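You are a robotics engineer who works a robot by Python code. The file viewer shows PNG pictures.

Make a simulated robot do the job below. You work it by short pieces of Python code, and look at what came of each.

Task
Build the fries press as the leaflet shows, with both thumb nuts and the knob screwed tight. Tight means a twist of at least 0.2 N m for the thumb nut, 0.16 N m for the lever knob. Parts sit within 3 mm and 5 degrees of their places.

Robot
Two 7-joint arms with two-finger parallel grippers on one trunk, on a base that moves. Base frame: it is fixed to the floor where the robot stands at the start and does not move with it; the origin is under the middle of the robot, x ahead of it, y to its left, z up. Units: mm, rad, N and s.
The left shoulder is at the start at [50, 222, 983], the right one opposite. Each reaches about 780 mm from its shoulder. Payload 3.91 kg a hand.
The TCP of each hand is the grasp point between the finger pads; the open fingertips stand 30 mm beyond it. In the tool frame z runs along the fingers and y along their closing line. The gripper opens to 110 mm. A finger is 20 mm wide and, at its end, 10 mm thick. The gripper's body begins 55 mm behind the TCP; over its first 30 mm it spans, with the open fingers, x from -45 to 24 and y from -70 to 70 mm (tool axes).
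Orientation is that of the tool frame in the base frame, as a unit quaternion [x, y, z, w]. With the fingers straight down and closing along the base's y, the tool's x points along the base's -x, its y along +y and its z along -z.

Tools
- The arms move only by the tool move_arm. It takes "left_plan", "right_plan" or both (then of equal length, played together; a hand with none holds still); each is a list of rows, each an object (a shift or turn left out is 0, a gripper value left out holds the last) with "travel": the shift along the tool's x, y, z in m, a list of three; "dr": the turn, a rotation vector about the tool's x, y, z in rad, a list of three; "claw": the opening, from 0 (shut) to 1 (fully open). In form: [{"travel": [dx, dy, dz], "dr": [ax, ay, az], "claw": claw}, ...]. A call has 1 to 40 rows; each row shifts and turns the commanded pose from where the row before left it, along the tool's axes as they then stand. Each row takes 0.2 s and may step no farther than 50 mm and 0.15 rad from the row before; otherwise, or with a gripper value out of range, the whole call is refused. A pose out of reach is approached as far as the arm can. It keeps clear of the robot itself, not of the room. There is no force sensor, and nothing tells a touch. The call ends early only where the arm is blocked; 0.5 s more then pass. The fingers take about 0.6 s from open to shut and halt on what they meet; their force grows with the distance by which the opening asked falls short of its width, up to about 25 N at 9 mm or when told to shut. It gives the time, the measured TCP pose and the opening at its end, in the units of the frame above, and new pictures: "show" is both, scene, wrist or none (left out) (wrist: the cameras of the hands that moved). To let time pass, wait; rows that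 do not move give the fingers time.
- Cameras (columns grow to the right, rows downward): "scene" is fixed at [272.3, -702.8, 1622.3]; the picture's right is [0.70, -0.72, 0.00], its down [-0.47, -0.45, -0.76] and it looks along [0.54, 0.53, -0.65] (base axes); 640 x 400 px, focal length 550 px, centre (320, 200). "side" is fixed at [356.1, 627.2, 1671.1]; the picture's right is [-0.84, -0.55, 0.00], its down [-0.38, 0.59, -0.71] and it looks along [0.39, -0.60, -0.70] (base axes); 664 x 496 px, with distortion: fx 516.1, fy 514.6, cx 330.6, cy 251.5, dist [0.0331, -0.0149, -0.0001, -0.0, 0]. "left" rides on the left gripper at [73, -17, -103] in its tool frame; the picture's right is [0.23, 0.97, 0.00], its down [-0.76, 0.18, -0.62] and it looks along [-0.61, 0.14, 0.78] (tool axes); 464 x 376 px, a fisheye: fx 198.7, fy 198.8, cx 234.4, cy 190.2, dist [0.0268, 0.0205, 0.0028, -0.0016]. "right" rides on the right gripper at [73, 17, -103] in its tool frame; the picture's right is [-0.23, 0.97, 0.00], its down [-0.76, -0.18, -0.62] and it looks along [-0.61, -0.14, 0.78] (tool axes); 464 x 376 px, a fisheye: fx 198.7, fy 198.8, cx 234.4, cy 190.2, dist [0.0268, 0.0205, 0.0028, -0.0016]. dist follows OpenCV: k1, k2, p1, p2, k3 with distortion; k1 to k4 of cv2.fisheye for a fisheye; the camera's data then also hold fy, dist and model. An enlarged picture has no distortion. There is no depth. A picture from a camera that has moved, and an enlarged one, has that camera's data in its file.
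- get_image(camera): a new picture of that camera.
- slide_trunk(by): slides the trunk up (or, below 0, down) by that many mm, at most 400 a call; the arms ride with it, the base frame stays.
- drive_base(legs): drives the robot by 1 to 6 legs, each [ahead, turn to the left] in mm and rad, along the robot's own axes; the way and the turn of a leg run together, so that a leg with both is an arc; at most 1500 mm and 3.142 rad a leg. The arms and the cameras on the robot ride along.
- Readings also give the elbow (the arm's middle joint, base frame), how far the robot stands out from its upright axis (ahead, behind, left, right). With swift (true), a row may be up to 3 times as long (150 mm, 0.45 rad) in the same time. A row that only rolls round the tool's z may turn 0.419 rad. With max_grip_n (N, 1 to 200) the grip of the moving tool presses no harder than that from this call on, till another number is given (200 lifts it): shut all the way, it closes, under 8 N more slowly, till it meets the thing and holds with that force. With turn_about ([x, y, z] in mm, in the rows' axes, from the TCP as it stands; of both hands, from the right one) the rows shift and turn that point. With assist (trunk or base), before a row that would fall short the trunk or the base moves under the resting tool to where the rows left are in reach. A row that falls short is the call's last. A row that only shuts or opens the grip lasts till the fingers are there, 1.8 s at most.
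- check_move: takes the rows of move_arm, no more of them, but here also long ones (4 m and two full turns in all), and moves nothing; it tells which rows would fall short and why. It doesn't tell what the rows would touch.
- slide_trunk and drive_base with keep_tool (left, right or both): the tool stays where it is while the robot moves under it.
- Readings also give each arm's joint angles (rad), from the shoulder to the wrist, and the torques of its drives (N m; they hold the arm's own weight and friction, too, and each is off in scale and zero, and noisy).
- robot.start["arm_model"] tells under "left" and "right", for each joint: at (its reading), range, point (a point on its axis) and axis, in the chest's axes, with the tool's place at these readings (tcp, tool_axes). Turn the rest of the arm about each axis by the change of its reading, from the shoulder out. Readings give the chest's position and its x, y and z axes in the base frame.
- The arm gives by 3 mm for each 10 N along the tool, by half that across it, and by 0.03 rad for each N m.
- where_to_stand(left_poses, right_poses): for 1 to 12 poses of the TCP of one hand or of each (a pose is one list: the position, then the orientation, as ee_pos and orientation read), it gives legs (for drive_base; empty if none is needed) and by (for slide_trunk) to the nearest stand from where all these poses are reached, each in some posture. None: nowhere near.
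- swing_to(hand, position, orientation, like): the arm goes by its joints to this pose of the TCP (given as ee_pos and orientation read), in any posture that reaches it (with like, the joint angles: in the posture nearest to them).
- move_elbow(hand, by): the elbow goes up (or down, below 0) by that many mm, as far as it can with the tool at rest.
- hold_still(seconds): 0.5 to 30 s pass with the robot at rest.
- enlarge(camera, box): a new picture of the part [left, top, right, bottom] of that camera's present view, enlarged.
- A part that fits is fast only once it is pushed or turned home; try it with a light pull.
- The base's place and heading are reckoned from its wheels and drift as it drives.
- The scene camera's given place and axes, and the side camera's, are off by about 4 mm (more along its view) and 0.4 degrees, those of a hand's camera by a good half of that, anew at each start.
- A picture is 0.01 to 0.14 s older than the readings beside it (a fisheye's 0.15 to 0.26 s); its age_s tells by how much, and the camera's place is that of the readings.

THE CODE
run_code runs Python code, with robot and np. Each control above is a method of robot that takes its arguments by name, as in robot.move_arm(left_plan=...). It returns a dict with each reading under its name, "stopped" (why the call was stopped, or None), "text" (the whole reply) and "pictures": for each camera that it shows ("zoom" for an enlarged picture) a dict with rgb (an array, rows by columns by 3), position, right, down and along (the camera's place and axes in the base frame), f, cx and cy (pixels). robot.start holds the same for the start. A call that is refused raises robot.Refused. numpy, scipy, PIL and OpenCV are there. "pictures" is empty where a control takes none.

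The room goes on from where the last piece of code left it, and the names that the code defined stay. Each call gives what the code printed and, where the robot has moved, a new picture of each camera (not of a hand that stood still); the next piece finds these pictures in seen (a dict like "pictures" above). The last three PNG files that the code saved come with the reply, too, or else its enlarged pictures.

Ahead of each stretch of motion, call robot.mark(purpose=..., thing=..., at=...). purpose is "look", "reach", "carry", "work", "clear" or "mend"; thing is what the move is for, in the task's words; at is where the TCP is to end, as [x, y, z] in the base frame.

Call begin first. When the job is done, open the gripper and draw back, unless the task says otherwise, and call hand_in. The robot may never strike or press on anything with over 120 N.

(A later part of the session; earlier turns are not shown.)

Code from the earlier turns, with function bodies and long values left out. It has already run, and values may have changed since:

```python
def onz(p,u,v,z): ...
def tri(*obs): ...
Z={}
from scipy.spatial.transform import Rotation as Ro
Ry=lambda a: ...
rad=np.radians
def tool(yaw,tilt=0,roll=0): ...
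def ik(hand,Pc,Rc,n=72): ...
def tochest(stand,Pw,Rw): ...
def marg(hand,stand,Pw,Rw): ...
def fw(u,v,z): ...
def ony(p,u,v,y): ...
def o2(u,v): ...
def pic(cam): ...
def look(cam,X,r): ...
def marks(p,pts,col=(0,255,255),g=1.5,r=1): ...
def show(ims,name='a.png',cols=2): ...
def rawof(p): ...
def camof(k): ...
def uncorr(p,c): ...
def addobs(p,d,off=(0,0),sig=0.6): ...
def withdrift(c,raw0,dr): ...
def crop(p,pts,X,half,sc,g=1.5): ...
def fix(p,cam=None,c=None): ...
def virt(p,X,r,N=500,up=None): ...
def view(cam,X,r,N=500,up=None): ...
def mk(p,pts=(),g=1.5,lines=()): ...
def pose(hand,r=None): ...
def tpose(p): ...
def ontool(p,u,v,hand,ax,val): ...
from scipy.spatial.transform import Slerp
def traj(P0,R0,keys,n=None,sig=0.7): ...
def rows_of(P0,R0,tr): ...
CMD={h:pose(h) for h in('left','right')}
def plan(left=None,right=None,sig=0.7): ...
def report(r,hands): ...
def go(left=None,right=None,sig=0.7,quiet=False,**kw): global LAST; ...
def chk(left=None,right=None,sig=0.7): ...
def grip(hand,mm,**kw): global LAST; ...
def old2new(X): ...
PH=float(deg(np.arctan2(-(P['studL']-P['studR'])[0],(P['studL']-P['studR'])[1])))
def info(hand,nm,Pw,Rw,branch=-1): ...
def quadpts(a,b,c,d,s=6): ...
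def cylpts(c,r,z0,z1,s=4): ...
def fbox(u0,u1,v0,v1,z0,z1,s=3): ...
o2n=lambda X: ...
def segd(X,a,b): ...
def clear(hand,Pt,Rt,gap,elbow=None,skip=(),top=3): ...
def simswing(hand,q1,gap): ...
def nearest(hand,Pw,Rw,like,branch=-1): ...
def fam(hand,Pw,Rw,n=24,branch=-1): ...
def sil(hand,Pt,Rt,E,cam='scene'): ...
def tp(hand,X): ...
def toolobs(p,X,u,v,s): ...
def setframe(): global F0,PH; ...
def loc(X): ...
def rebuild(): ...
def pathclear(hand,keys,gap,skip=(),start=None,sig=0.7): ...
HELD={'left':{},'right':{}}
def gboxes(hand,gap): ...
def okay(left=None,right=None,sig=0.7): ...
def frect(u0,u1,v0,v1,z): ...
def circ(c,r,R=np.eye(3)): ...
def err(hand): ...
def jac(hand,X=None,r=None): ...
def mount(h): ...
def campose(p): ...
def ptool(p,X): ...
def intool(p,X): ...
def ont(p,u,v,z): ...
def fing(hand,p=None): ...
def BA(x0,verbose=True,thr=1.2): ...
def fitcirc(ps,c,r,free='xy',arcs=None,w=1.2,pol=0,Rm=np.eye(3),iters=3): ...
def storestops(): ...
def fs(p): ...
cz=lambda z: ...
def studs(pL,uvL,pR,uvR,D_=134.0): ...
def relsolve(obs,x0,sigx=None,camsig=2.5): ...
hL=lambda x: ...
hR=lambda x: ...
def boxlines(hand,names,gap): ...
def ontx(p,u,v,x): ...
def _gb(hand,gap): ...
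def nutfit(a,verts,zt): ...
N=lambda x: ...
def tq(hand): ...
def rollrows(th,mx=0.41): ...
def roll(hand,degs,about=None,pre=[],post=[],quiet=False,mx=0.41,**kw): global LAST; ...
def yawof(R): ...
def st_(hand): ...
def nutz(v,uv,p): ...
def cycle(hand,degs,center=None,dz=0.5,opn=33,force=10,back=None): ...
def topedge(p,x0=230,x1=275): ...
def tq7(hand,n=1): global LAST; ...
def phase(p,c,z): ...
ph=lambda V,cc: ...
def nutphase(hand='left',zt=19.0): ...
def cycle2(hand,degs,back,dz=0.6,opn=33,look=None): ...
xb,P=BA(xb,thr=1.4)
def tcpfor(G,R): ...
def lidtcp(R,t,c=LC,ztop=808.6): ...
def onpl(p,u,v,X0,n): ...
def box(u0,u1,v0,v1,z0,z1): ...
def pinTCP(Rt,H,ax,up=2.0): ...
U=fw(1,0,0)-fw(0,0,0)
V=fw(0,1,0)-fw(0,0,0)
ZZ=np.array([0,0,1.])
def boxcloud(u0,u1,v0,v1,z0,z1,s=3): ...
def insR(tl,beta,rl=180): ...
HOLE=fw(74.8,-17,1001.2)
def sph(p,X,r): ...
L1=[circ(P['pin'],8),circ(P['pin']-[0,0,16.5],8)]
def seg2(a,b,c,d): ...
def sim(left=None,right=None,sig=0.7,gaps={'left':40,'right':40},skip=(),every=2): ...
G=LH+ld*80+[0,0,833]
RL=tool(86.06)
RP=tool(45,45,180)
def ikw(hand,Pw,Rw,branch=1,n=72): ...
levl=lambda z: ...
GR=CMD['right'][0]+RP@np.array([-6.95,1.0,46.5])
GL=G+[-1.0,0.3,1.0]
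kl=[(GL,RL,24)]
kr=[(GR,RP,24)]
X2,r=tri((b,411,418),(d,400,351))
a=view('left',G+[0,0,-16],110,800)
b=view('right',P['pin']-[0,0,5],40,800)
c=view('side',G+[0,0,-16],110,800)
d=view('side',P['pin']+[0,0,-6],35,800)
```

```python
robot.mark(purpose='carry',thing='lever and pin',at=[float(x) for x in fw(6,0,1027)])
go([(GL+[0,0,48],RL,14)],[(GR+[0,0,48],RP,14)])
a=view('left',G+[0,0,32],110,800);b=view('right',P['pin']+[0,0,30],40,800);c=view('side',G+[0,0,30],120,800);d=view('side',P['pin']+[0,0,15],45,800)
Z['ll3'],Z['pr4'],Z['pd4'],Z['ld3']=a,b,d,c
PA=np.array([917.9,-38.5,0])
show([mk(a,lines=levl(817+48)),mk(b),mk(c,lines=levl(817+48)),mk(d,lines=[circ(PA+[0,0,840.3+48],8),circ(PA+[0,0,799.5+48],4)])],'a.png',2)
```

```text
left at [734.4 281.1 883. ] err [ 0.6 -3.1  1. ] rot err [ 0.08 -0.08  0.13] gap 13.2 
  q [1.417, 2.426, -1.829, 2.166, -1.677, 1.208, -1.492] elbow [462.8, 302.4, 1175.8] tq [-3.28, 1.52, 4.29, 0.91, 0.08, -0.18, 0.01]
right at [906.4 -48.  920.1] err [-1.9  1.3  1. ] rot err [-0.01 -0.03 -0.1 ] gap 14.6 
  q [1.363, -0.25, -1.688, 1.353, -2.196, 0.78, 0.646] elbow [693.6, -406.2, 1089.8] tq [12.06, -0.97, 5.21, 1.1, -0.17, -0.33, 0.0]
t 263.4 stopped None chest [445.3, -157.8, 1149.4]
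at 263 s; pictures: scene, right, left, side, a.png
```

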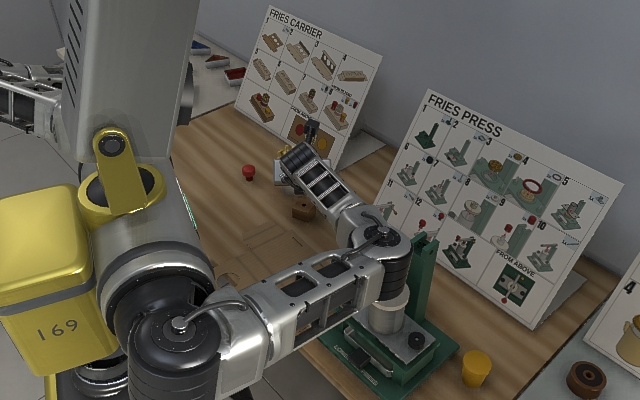

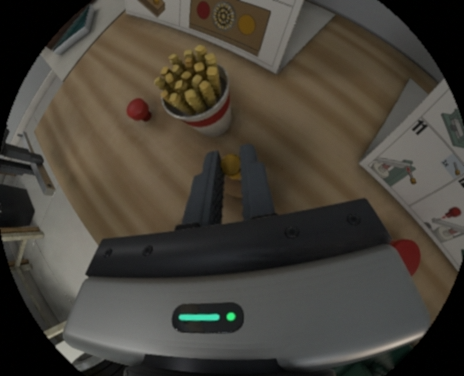

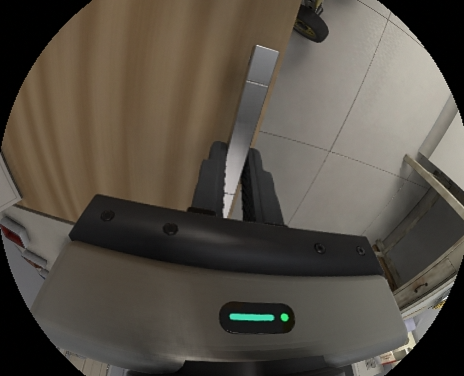

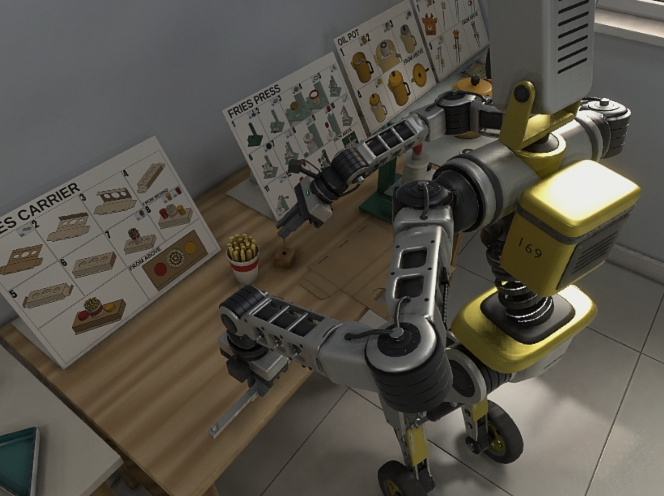

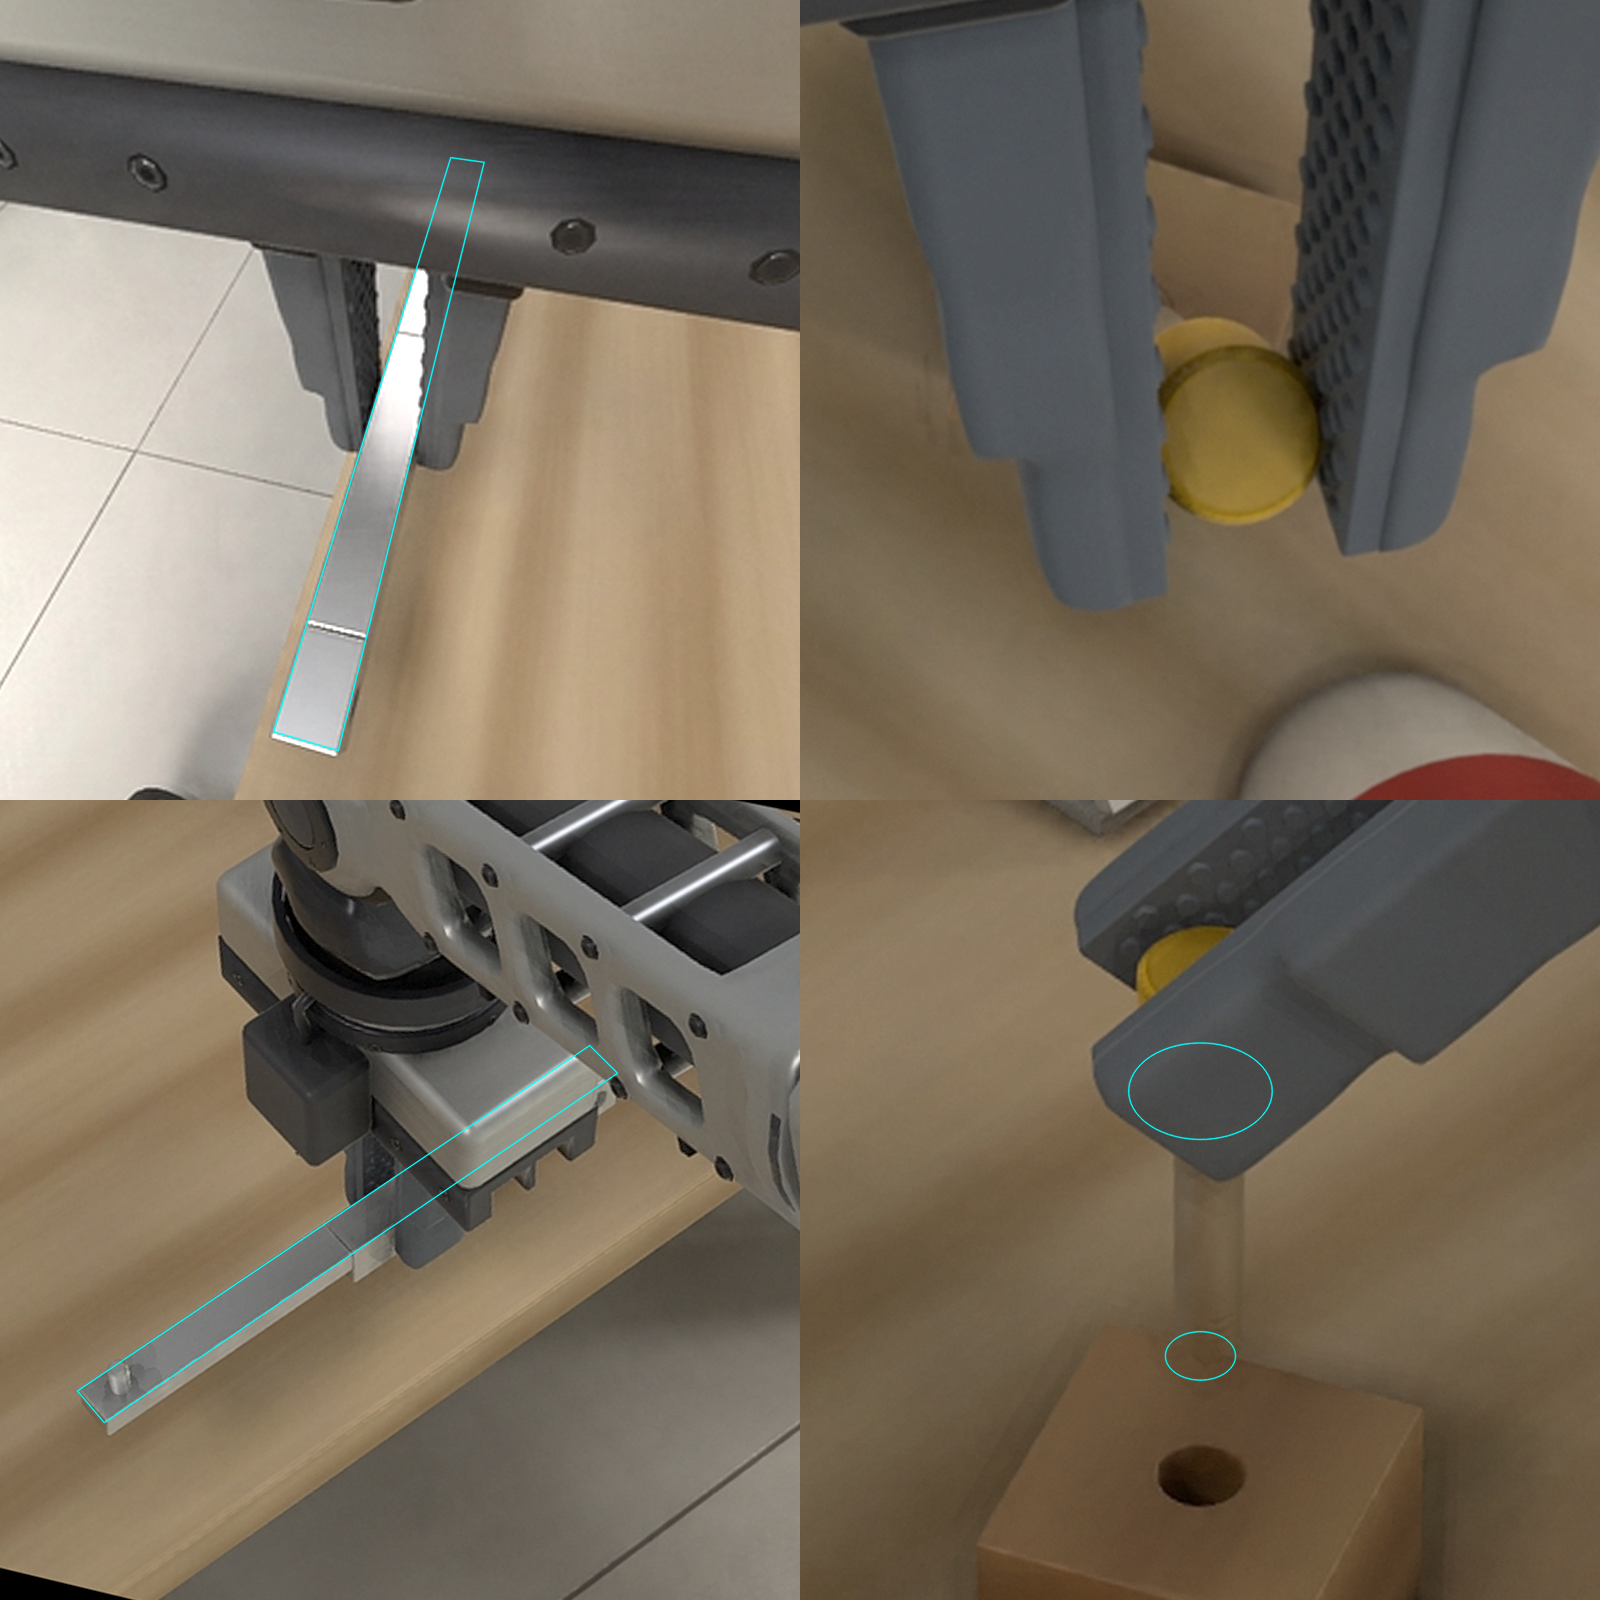

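```python
PA_T=np.array([-.7071,0,.7071])   # pin axis in the right tool frame
PTOP=np.array([-0.3,0,19.5]);PUND=PTOP+16*PA_T;PTIP=PTOP+57*PA_T
HELD['right']={'pin%d'%i:(PUND+s*PA_T-4,PUND+s*PA_T+4) for i,s in enumerate((0,8,16,24,32,38))}
HELD['left']={'lever':([-117,-6.7,17.4],[77.5,6.7,35])}
RI=insR(45,0,180);RPL=tool(PH+180)
def pinpose(out,du=0,dz=0,R=None):
    R=RI if R is None else R
    return HOLE-V*out+U*du+ZZ*dz-R@PUND
sl=Slerp([0,1],Ro.from_matrix([RP,RI]));Rs=lambda t:sl(t).as_matrix()
kr=[((893,-110,1010),Rs(.1),44),((865,-250,1095),Rs(.35),44),((820,-430,1105),Rs(.68),44),((822,-520,1065),Rs(.9),44),(pinpose(85),RI,36)]
HOV=fw(4.8,0,1055)
kl=[((800,240,935),tool(92),34),((880,60,1010),tool(112),40),((862,-170,1070),tool(142),42),(HOV+[20,50,18],tool(PH+172),42),(HOV,RPL,30)]
sim(kl,kr,gaps={'left':13,'right':15},skip=('pin',))
print(okay(kl,kr))
```

```text
23 rows
 0 l [739, 281, 886] m0.17 j0.08 q7 -1.5 q5 -1.6 E[476, 305, 1193] (51.0, 'table', 'lever') | r [907, -55, 927] m0.18 j0.03 q7 0.6 q5 -2.2 E[696, -412, 1089] (39.1, 'fries', 'f-') | arms 190
 2 l [776, 256, 915] m0.27 j0.10 q7 -1.3 q5 -1.6 E[508, 314, 1197] (80.5, 'table', 'lever') | r [897, -93, 983] m0.30 j0.09 q7 0.7 q5 -2.1 E[693, -449, 1108] (76.7, 'capon', 'fore') | arms 197
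 4 l [814, 208, 948] m0.30 j0.17 q7 -1.0 q5 -1.5 E[555, 321, 1199] (108.6, 'knob', 'lever') | r [886, -146, 1032] m0.44 j0.08 q7 0.9 q5 -1.9 E[683, -489, 1124] (106.3, 'capon', 'fore') | arms 211
 6 l [843, 143, 976] m0.27 j0.19 q7 -0.6 q5 -1.4 E[617, 318, 1205] (59.0, 'fries', 'lever') | r [875, -201, 1065] m0.56 j0.08 q7 1.0 q5 -1.8 E[667, -524, 1127] (117.6, 'post', 'body') | arms 197
 8 l [871, 77, 1002] m0.31 j0.28 q7 -0.2 q5 -1.5 E[695, 302, 1156] (58.6, 'fries', 'lever') | r [863, -257, 1093] m0.56 j0.08 q7 1.1 q5 -1.6 E[650, -551, 1124] (103.0, 'post', 'body') | arms 195
10 l [875, 2, 1025] m0.31 j0.31 q7 0.2 q5 -1.4 E[760, 263, 1175] (88.9, 'fries', 'f-') | r [850, -311, 1098] m0.41 j0.07 q7 1.2 q5 -1.6 E[631, -573, 1105] (79.8, 'post', 'f+') | arms 193
12 l [869, -76, 1045] m0.39 j0.18 q7 0.5 q5 -1.3 E[808, 205, 1217] (246.1, 'fries', 'wrist') | r [836, -365, 1101] m0.40 j0.08 q7 1.4 q5 -1.4 E[600, -605, 1114] (52.3, 'post', 'f+') | arms 185
14 l [861, -154, 1065] m0.47 j0.14 q7 0.8 q5 -1.2 E[836, 133, 1256] (246.7, 'post', 'wrist') | r [824, -419, 1103] m0.37 j0.07 q7 1.5 q5 -1.3 E[570, -630, 1123] (52.2, 'post', 'pin5') | arms 164
16 l [836, -229, 1071] m0.60 j0.15 q7 1.1 q5 -1.1 E[834, 57, 1299] (113.3, 'post', 'lever') | r [821, -463, 1090] m0.34 j0.06 q7 1.5 q5 -1.2 E[550, -642, 1123] (45.9, 'post', 'pin5') | arms 137
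18 l [804, -304, 1072] m0.64 j0.13 q7 1.4 q5 -1.0 E[825, -20, 1311] (51.2, 'post', 'lever') | r [822, -502, 1072] m0.37 j0.14 q7 1.6 q5 -1.0 E[535, -651, 1136] (43.4, 'post', 'pin5') | arms 110
20 l [779, -364, 1063] m0.42 j0.10 q7 1.6 q5 -0.9 E[805, -82, 1309] (13.8, 'post', 'lever') | r [827, -521, 1037] m0.39 j0.06 q7 1.7 q5 -1.0 E[533, -650, 1121] (40.8, 'post', 'pin5') | arms 76
22 l [770, -387, 1055] m0.35 j0.02 q7 1.7 q5 -1.0 E[803, -104, 1295] (6.0, 'post', 'lever') | r [830, -523, 1015] m0.41 j0.01 q7 1.8 q5 -1.0 E[535, -648, 1111] (41.4, 'post', 'pin5') | arms 64
23 rows: every row is in reach
True
at 263 s; pictures: scene, side
```

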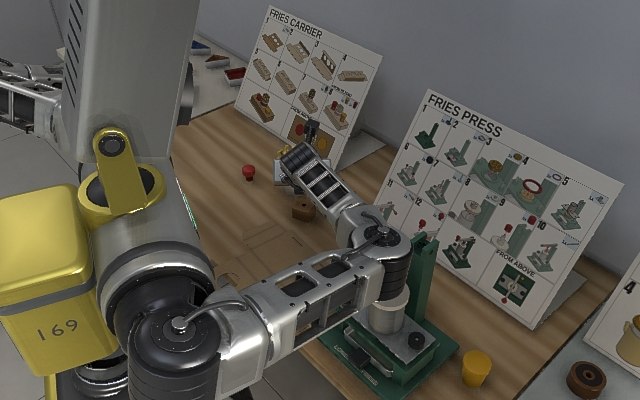

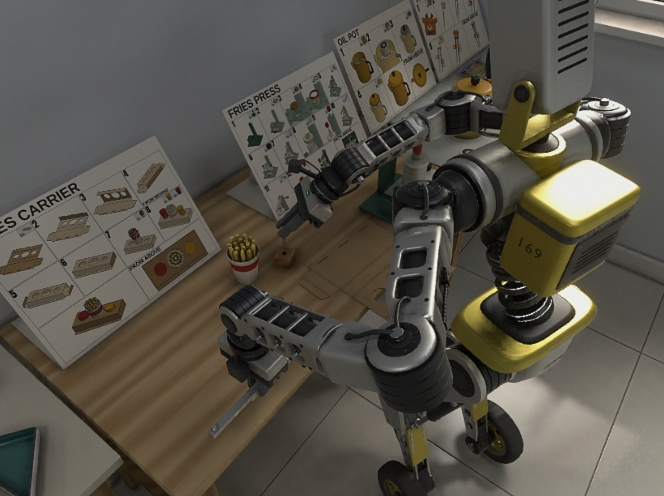

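```python
HOV=fw(4.8,0,1057);kl[-1]=(HOV,RPL,30);kl[-2]=(HOV+[20,50,18],tool(PH+172),42)
robot.mark(purpose='carry',thing='lever',at=[float(x) for x in fw(6,0,1027)])
go(kl,kr)
def levshots(zc,name='a.png'):
    a=view('left',fw(45,0,zc),70,800);b=view('scene',fw(60,0,zc),45,800);c=view('side',fw(60,0,zc),45,800);d=view('scene',fw(-20,0,zc),110,800)
    fk=[[fw(61.2,s*8.3,1012.8),fw(93.6,s*8.3,1012.8),fw(93.6,s*16.7,1012.8),fw(61.2,s*16.7,1012.8),fw(61.2,s*8.3,1012.8)] for s in(1,-1)]
    lv=[tp('left',[[77.5,6.6,17.4],[77.5,-6.6,17.4],[-116.5,-6.6,17.4],[-116.5,6.6,17.4],[77.5,6.6,17.4]])]
    show([mk(a,lines=fk),mk(b,lines=fk+lv),mk(c,lines=fk+lv),mk(d,lines=lv)],name,2);return a,b,c,d
Z['v1']=levshots(1020)
```

```text
left at [ 770.  -386.2 1055.4] err [ 0.   0.4 -1.6] rot err [-0.23 -0.11  0.06] gap 13.2 
  q [1.812, -0.01, -1.524, 1.44, -1.339, 1.644, 1.792] elbow [832.7, -105.0, 1220.5] tq [14.55, 0.44, 5.3, -1.89, 0.16, -0.15, 0.06]
right at [ 829.7 -522.3 1014.6] err [-0.7  0.9 -0.2] rot err [-0.01 -0.3  -0.08] gap 14.6 
  q [1.372, 0.778, -1.225, 1.258, -0.99, 1.593, 1.752] elbow [533.5, -649.7, 1108.1] tq [14.59, 1.11, 4.84, 1.18, 0.59, 0.01, 0.02]
t 268.5 stopped None chest [445.1, -158.0, 1147.6]
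at 268 s; pictures: scene, right, left, side, a.png
```

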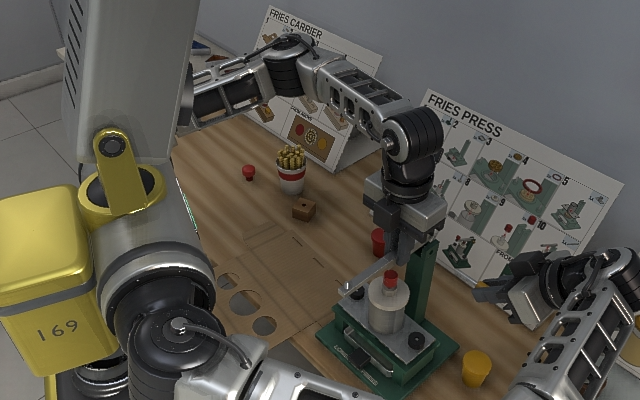

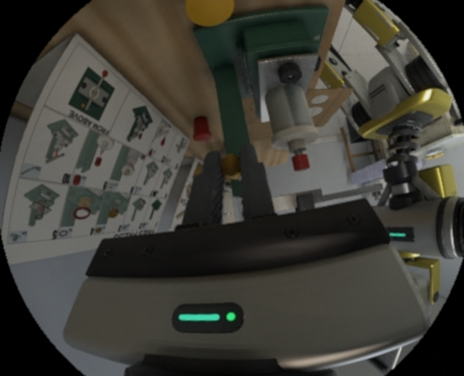

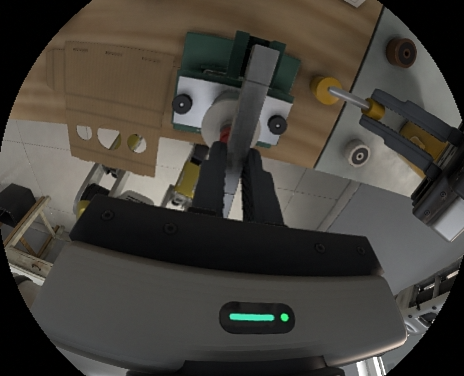

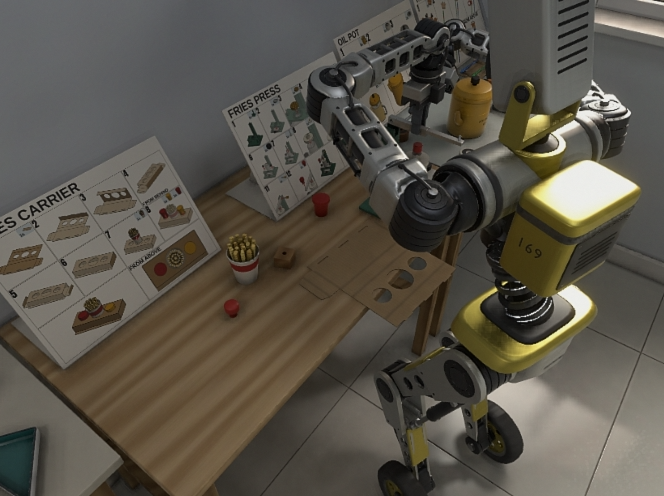

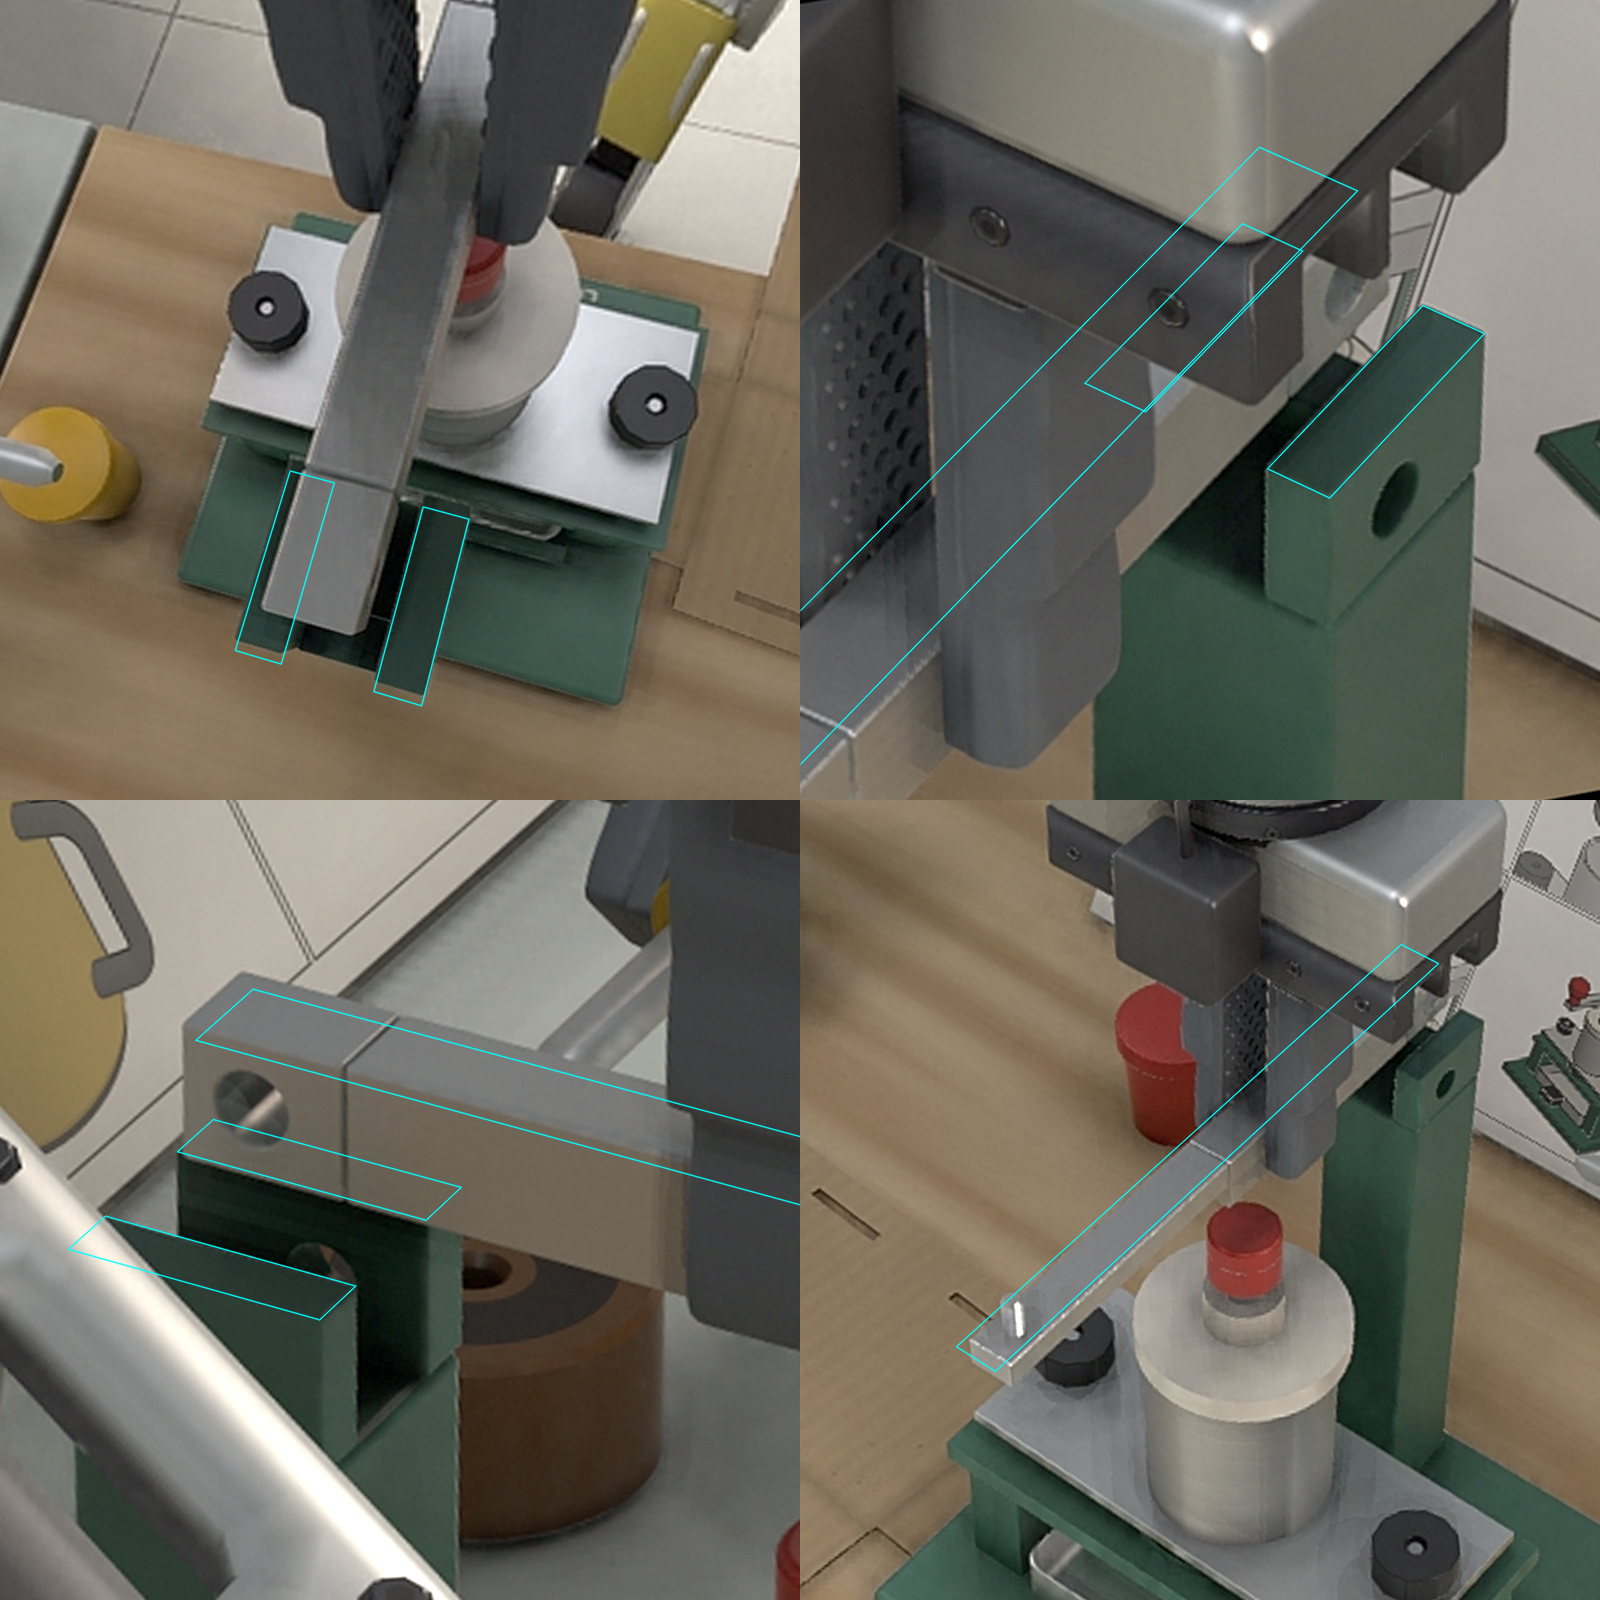

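```python
a,b,c,d=Z['v1']
def LV(s,w,h=0):
    "s from hole end, w to the left, h under the top; x=(u_end,v at u=0,yaw deg,ztop,pitch deg)"
    return lambda x:(x[0]-s,x[1]+w+(x[0]-s)*np.tan(rad(x[2])),x[3]-h+(x[0]-s)*np.tan(rad(x[4])))
w=6.5
obs=[(a,262,608,LV(0,-w),.5),(a,360,633,LV(0,w),.5),(a,306,471,LV(21,-w),.5),(a,393,492,LV(21,w),.5),
(a,376,682,(93.6,8.3,1012.8),.5),(a,423,695,(93.6,16.7,1012.8),.5),(a,239,641,(93.6,-16.7,1012.8),.5),(a,285,654,(93.6,-8.3,1012.8),.5),
(c,183,222,LV(0,w),.4),(c,240,171,LV(0,-w),.4),(c,345,268,LV(21,w),.4),(c,398,217,LV(21,-w),.4),(c,251,308,LV(8.9,w,8.7),.4),
(c,322,521,(61.2,16.7,1012.8),.4),(c,357,487,(61.2,8.3,1012.8),.4),(c,179,355,(93.6,-8.3,1012.8),.5),
(d,170,543,LV(194,w),.6),(d,209,567,LV(194,-w),.6),(b,50,735,LV(104.2,-w),.4),(b,545,290,LV(8.9,-w,8.7),.6),
(b,467,470,(61.2,-8.3,1012.8),.4),(b,530,498,(61.2,-16.7,1012.8),.4),(b,623,306,(93.6,-8.3,1012.8),.4),(b,684,333,(93.6,-16.7,1012.8),.4)]
x=relsolve(obs,np.array([82.3,0,0,1038,0.]),[5,5,1,3,1])
print(loc(CMD['left'][0]))
```

```text
x [  85.57   -1.96   -0.02 1038.4     0.07] +- [0.26 0.33 0.24 0.48 0.32] res [0.6, 1.0, 0.4, 0.1, 0.2, 0.3, 0.2, 0.1, 0.1, 0.3, 0.2, 0.4, 0.1, 0.2, 0.1, 0.3, 0.4, 0.2, 0.5, 0.9, 0.1, 0.1, 0.0, 0.1] shifts [('left', [1.7, -0.3, -0.3]), ('scene', [0.1, 0.1, 0.0]), ('side', [0.1, 0.1, 0.2])]
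[   4.8    0.  1057. ]
at 268 s; pictures: none, as the robot has not moved
```

```python
P1=CMD['left'][0]-U*2.6+V*1.9
go([(P1-ZZ*3,RPL,4),(P1-ZZ*22.5,RPL,8)],sig=0.5);st_('left')
Z['v2']=levshots(1008)
```

```text
left at [ 768.9 -386.  1034.1] err [ 1.4 -1.5 -0.4] rot err [-0.23 -0.11 -0.05] gap 13.2 
  q [1.778, 0.0, -1.552, 1.478, -1.368, 1.607, 1.81] elbow [836.7, -107.0, 1207.5] tq [13.43, 0.19, 5.16, -0.95, 0.05, -0.18, 0.13]
t 270.0 stopped None chest [445.1, -158.0, 1147.6]
t270.0 loc [   3.7    0.5 1034.1] err [ 1.4 -1.5 -0.4] yaw 175.9 lag -0.1 gap 13.2 q7 1.81 tq [13.43  0.19  5.16 -0.95  0.05 -0.18  0.13]
at 270 s; pictures: scene, left, side, a.png
```

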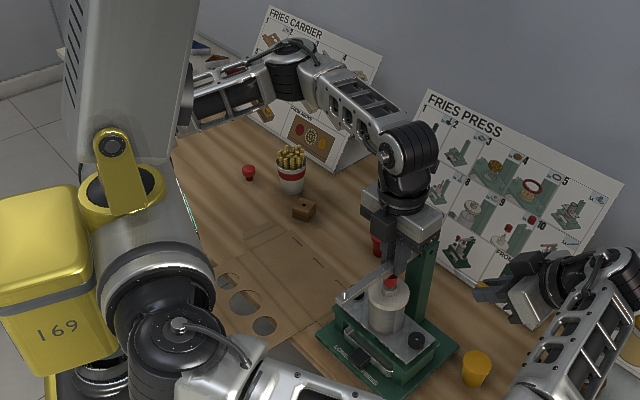

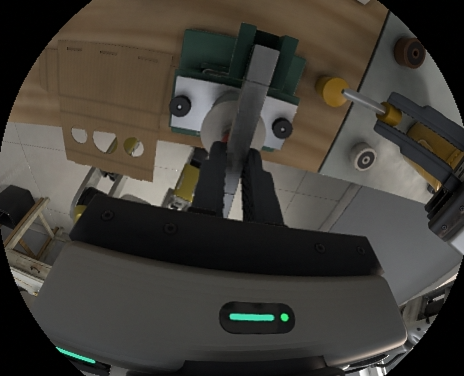

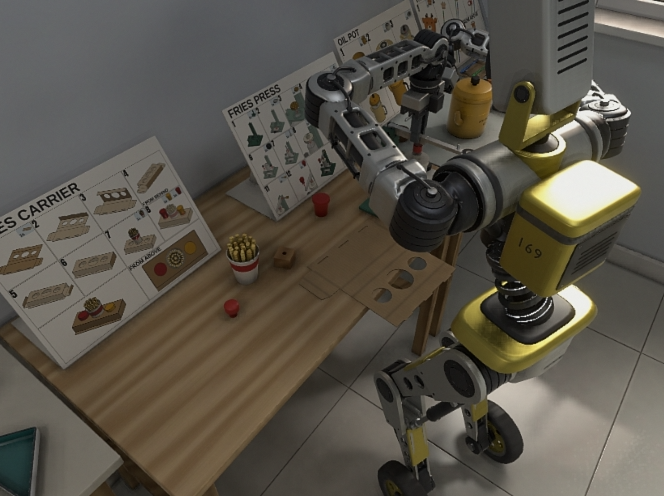

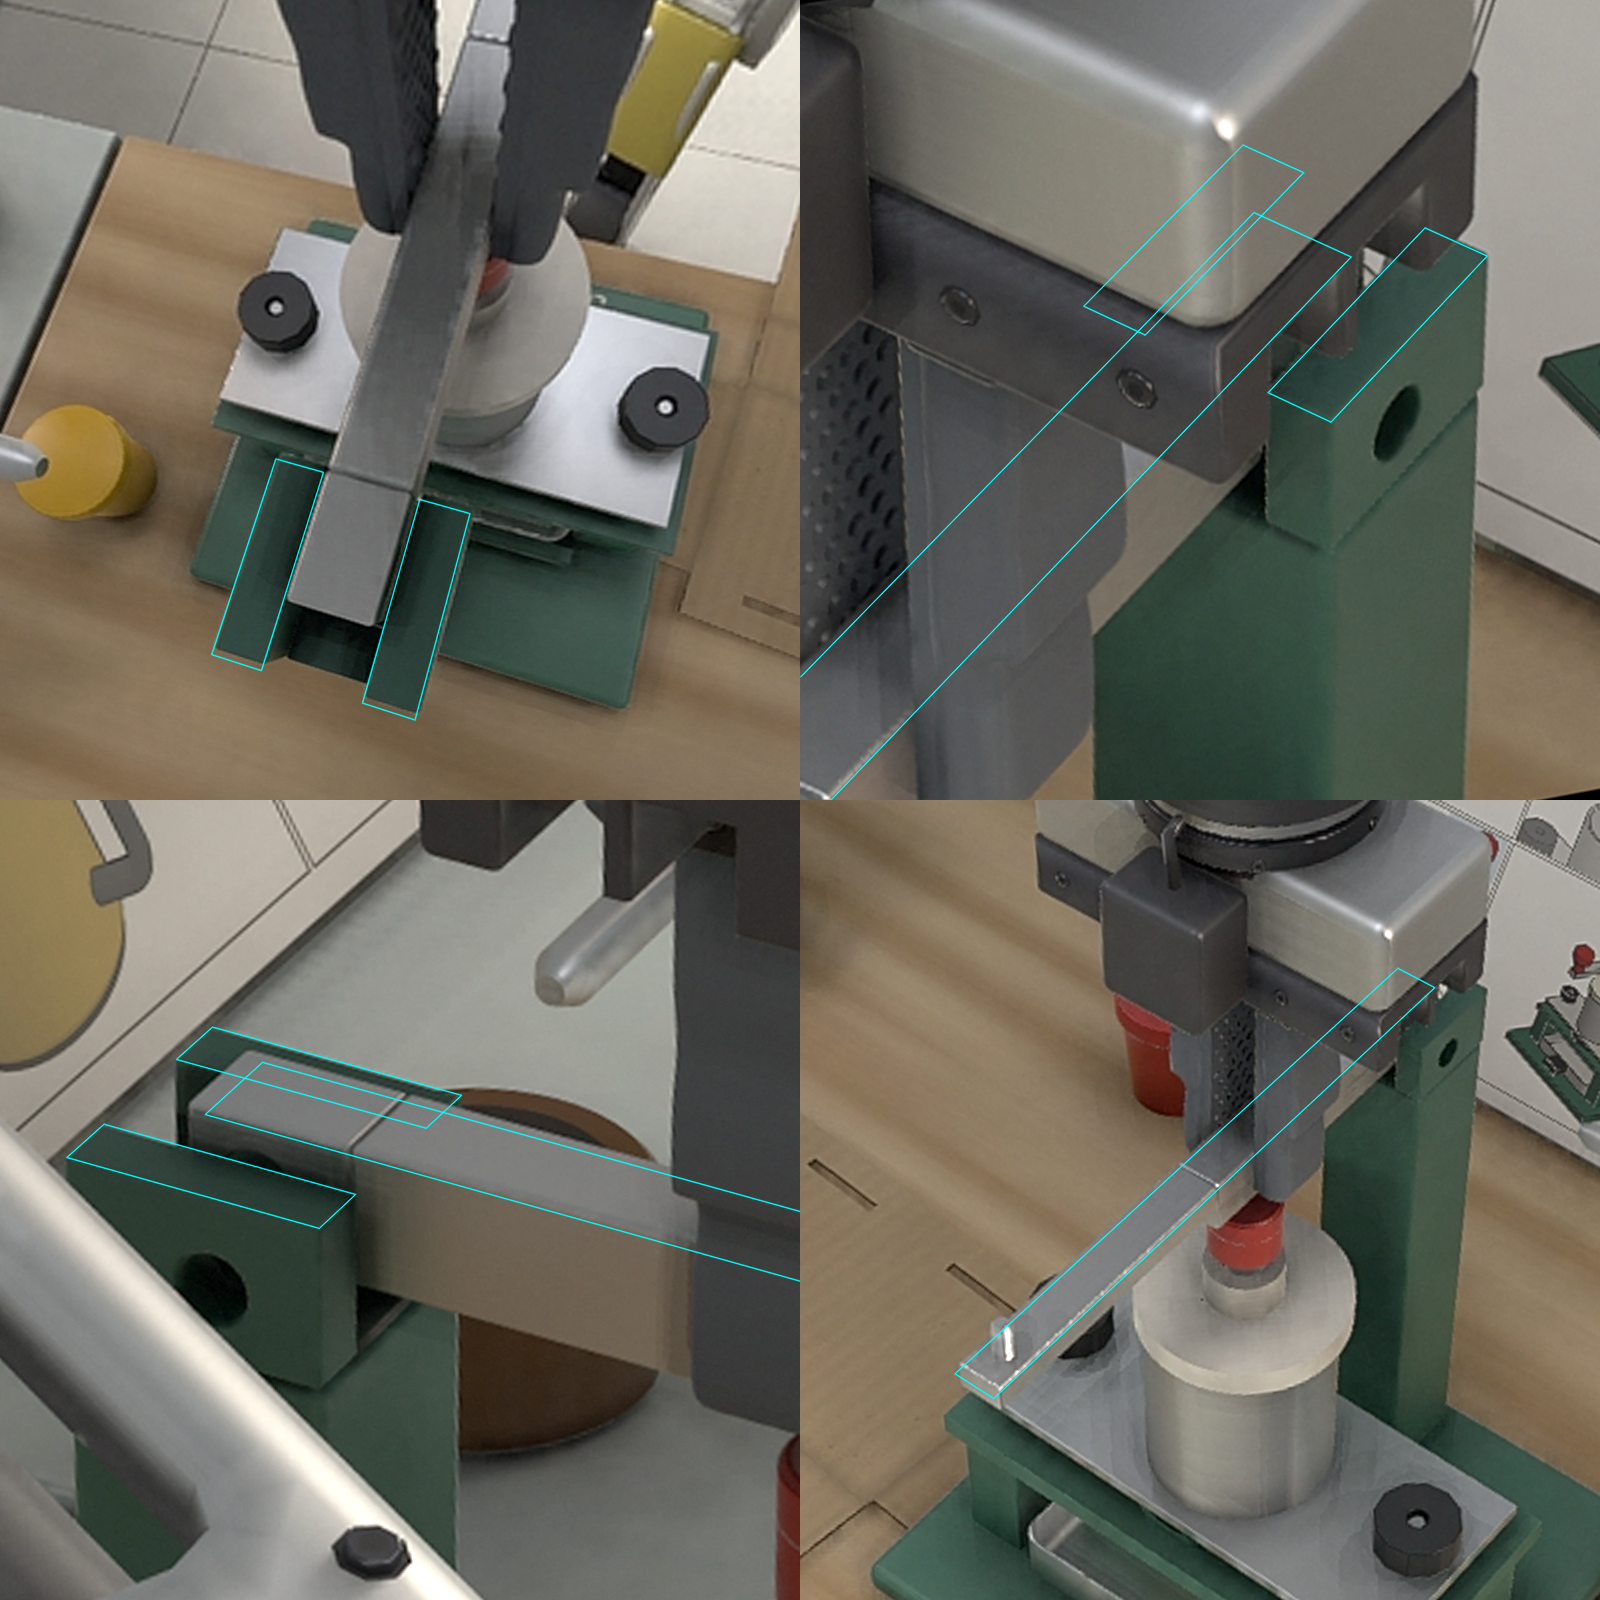

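```python
a,b,c,d=Z['v2']
obs=[(a,288,600,LV(0,-w),.5),(a,379,626,LV(0,w),.5),(a,327,468,LV(21,-w),.5),(a,411,492,LV(21,w),.5),
(a,364,696,(93.6,8.3,1012.8),.5),(a,418,713,(93.6,16.7,1012.8),.5),(a,215,648,(93.6,-16.7,1012.8),.5),(a,265,664,(93.6,-8.3,1012.8),.5),
(c,191,303,LV(0,w),.4),(c,247,250,LV(0,-w),.4),(c,353,347,LV(21,w),.4),(c,406,295,LV(21,-w),.4),
(c,321,428,(61.2,16.7,1012.8),.4),(c,356,395,(61.2,8.3,1012.8),.4),(c,177,260,(93.6,-8.3,1012.8),.4),(c,68,358,(93.6,16.7,1012.8),.4),
(d,161,565,LV(194,w),.6),(d,201,589,LV(194,-w),.6),(d,419,386,LV(104.2,-w),.5),
(b,468,393,(61.2,-8.3,1012.8),.4),(b,531,421,(61.2,-16.7,1012.8),.4),(b,686,256,(93.6,-16.7,1012.8),.4)]
x=relsolve(obs,np.array([82.3,0,0,1016,0.]),[5,5,1,3,1])
print('hole L face',loc(onpl(c,211,491,fw(0,16.7,0),V)),'hole R face',loc(onpl(b,597,423,fw(0,-16.7,0),V)))
```

```text
x [  83.34    0.04    0.22 1018.27   -0.24] +- [0.28 0.34 0.27 0.52 0.35] res [0.5, 1.0, 0.7, 0.1, 0.3, 0.1, 0.3, 0.2, 0.2, 0.2, 0.1, 0.4, 0.2, 0.0, 0.0, 0.1, 0.5, 0.1, 0.6, 0.1, 0.1, 0.1] shifts [('left', [1.3, -0.4, -1.2]), ('scene', [-0.1, 0.0, 0.0]), ('side', [0.0, 0.2, 0.2])]
hole L face [  75.1   16.7 1000.6] hole R face [  75.2  -16.7 1001.1]
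at 270 s; pictures: none, as the robot has not moved
```

```python
P2=CMD['left'][0]
go([(P2-ZZ*6-V*.1,RPL,5),(P2-ZZ*8.6+U*0.4-V*.2,RPL,2.5)],sig=0.5);st_('left')
Z['v3']=levshots(1003)
```

```text
left at [ 767.7 -386.  1025.8] err [-0.2 -1.3 -0.1] rot err [-0.23 -0.11 -0.05] gap 13.2 
  q [1.766, -0.002, -1.564, 1.485, -1.381, 1.593, 1.817] elbow [839.7, -103.1, 1204.2] tq [13.76, 0.23, 4.34, -1.1, 0.21, -0.27, 0.06]
t 271.1 stopped None chest [445.0, -157.9, 1147.7]
t271.1 loc [   2.5    0.4 1025.8] err [-0.2 -1.3 -0.1] yaw 175.9 lag -0.1 gap 13.2 q7 1.817 tq [13.76  0.23  4.34 -1.1   0.21 -0.27  0.06]
at 271 s; pictures: scene, left, side, a.png
```

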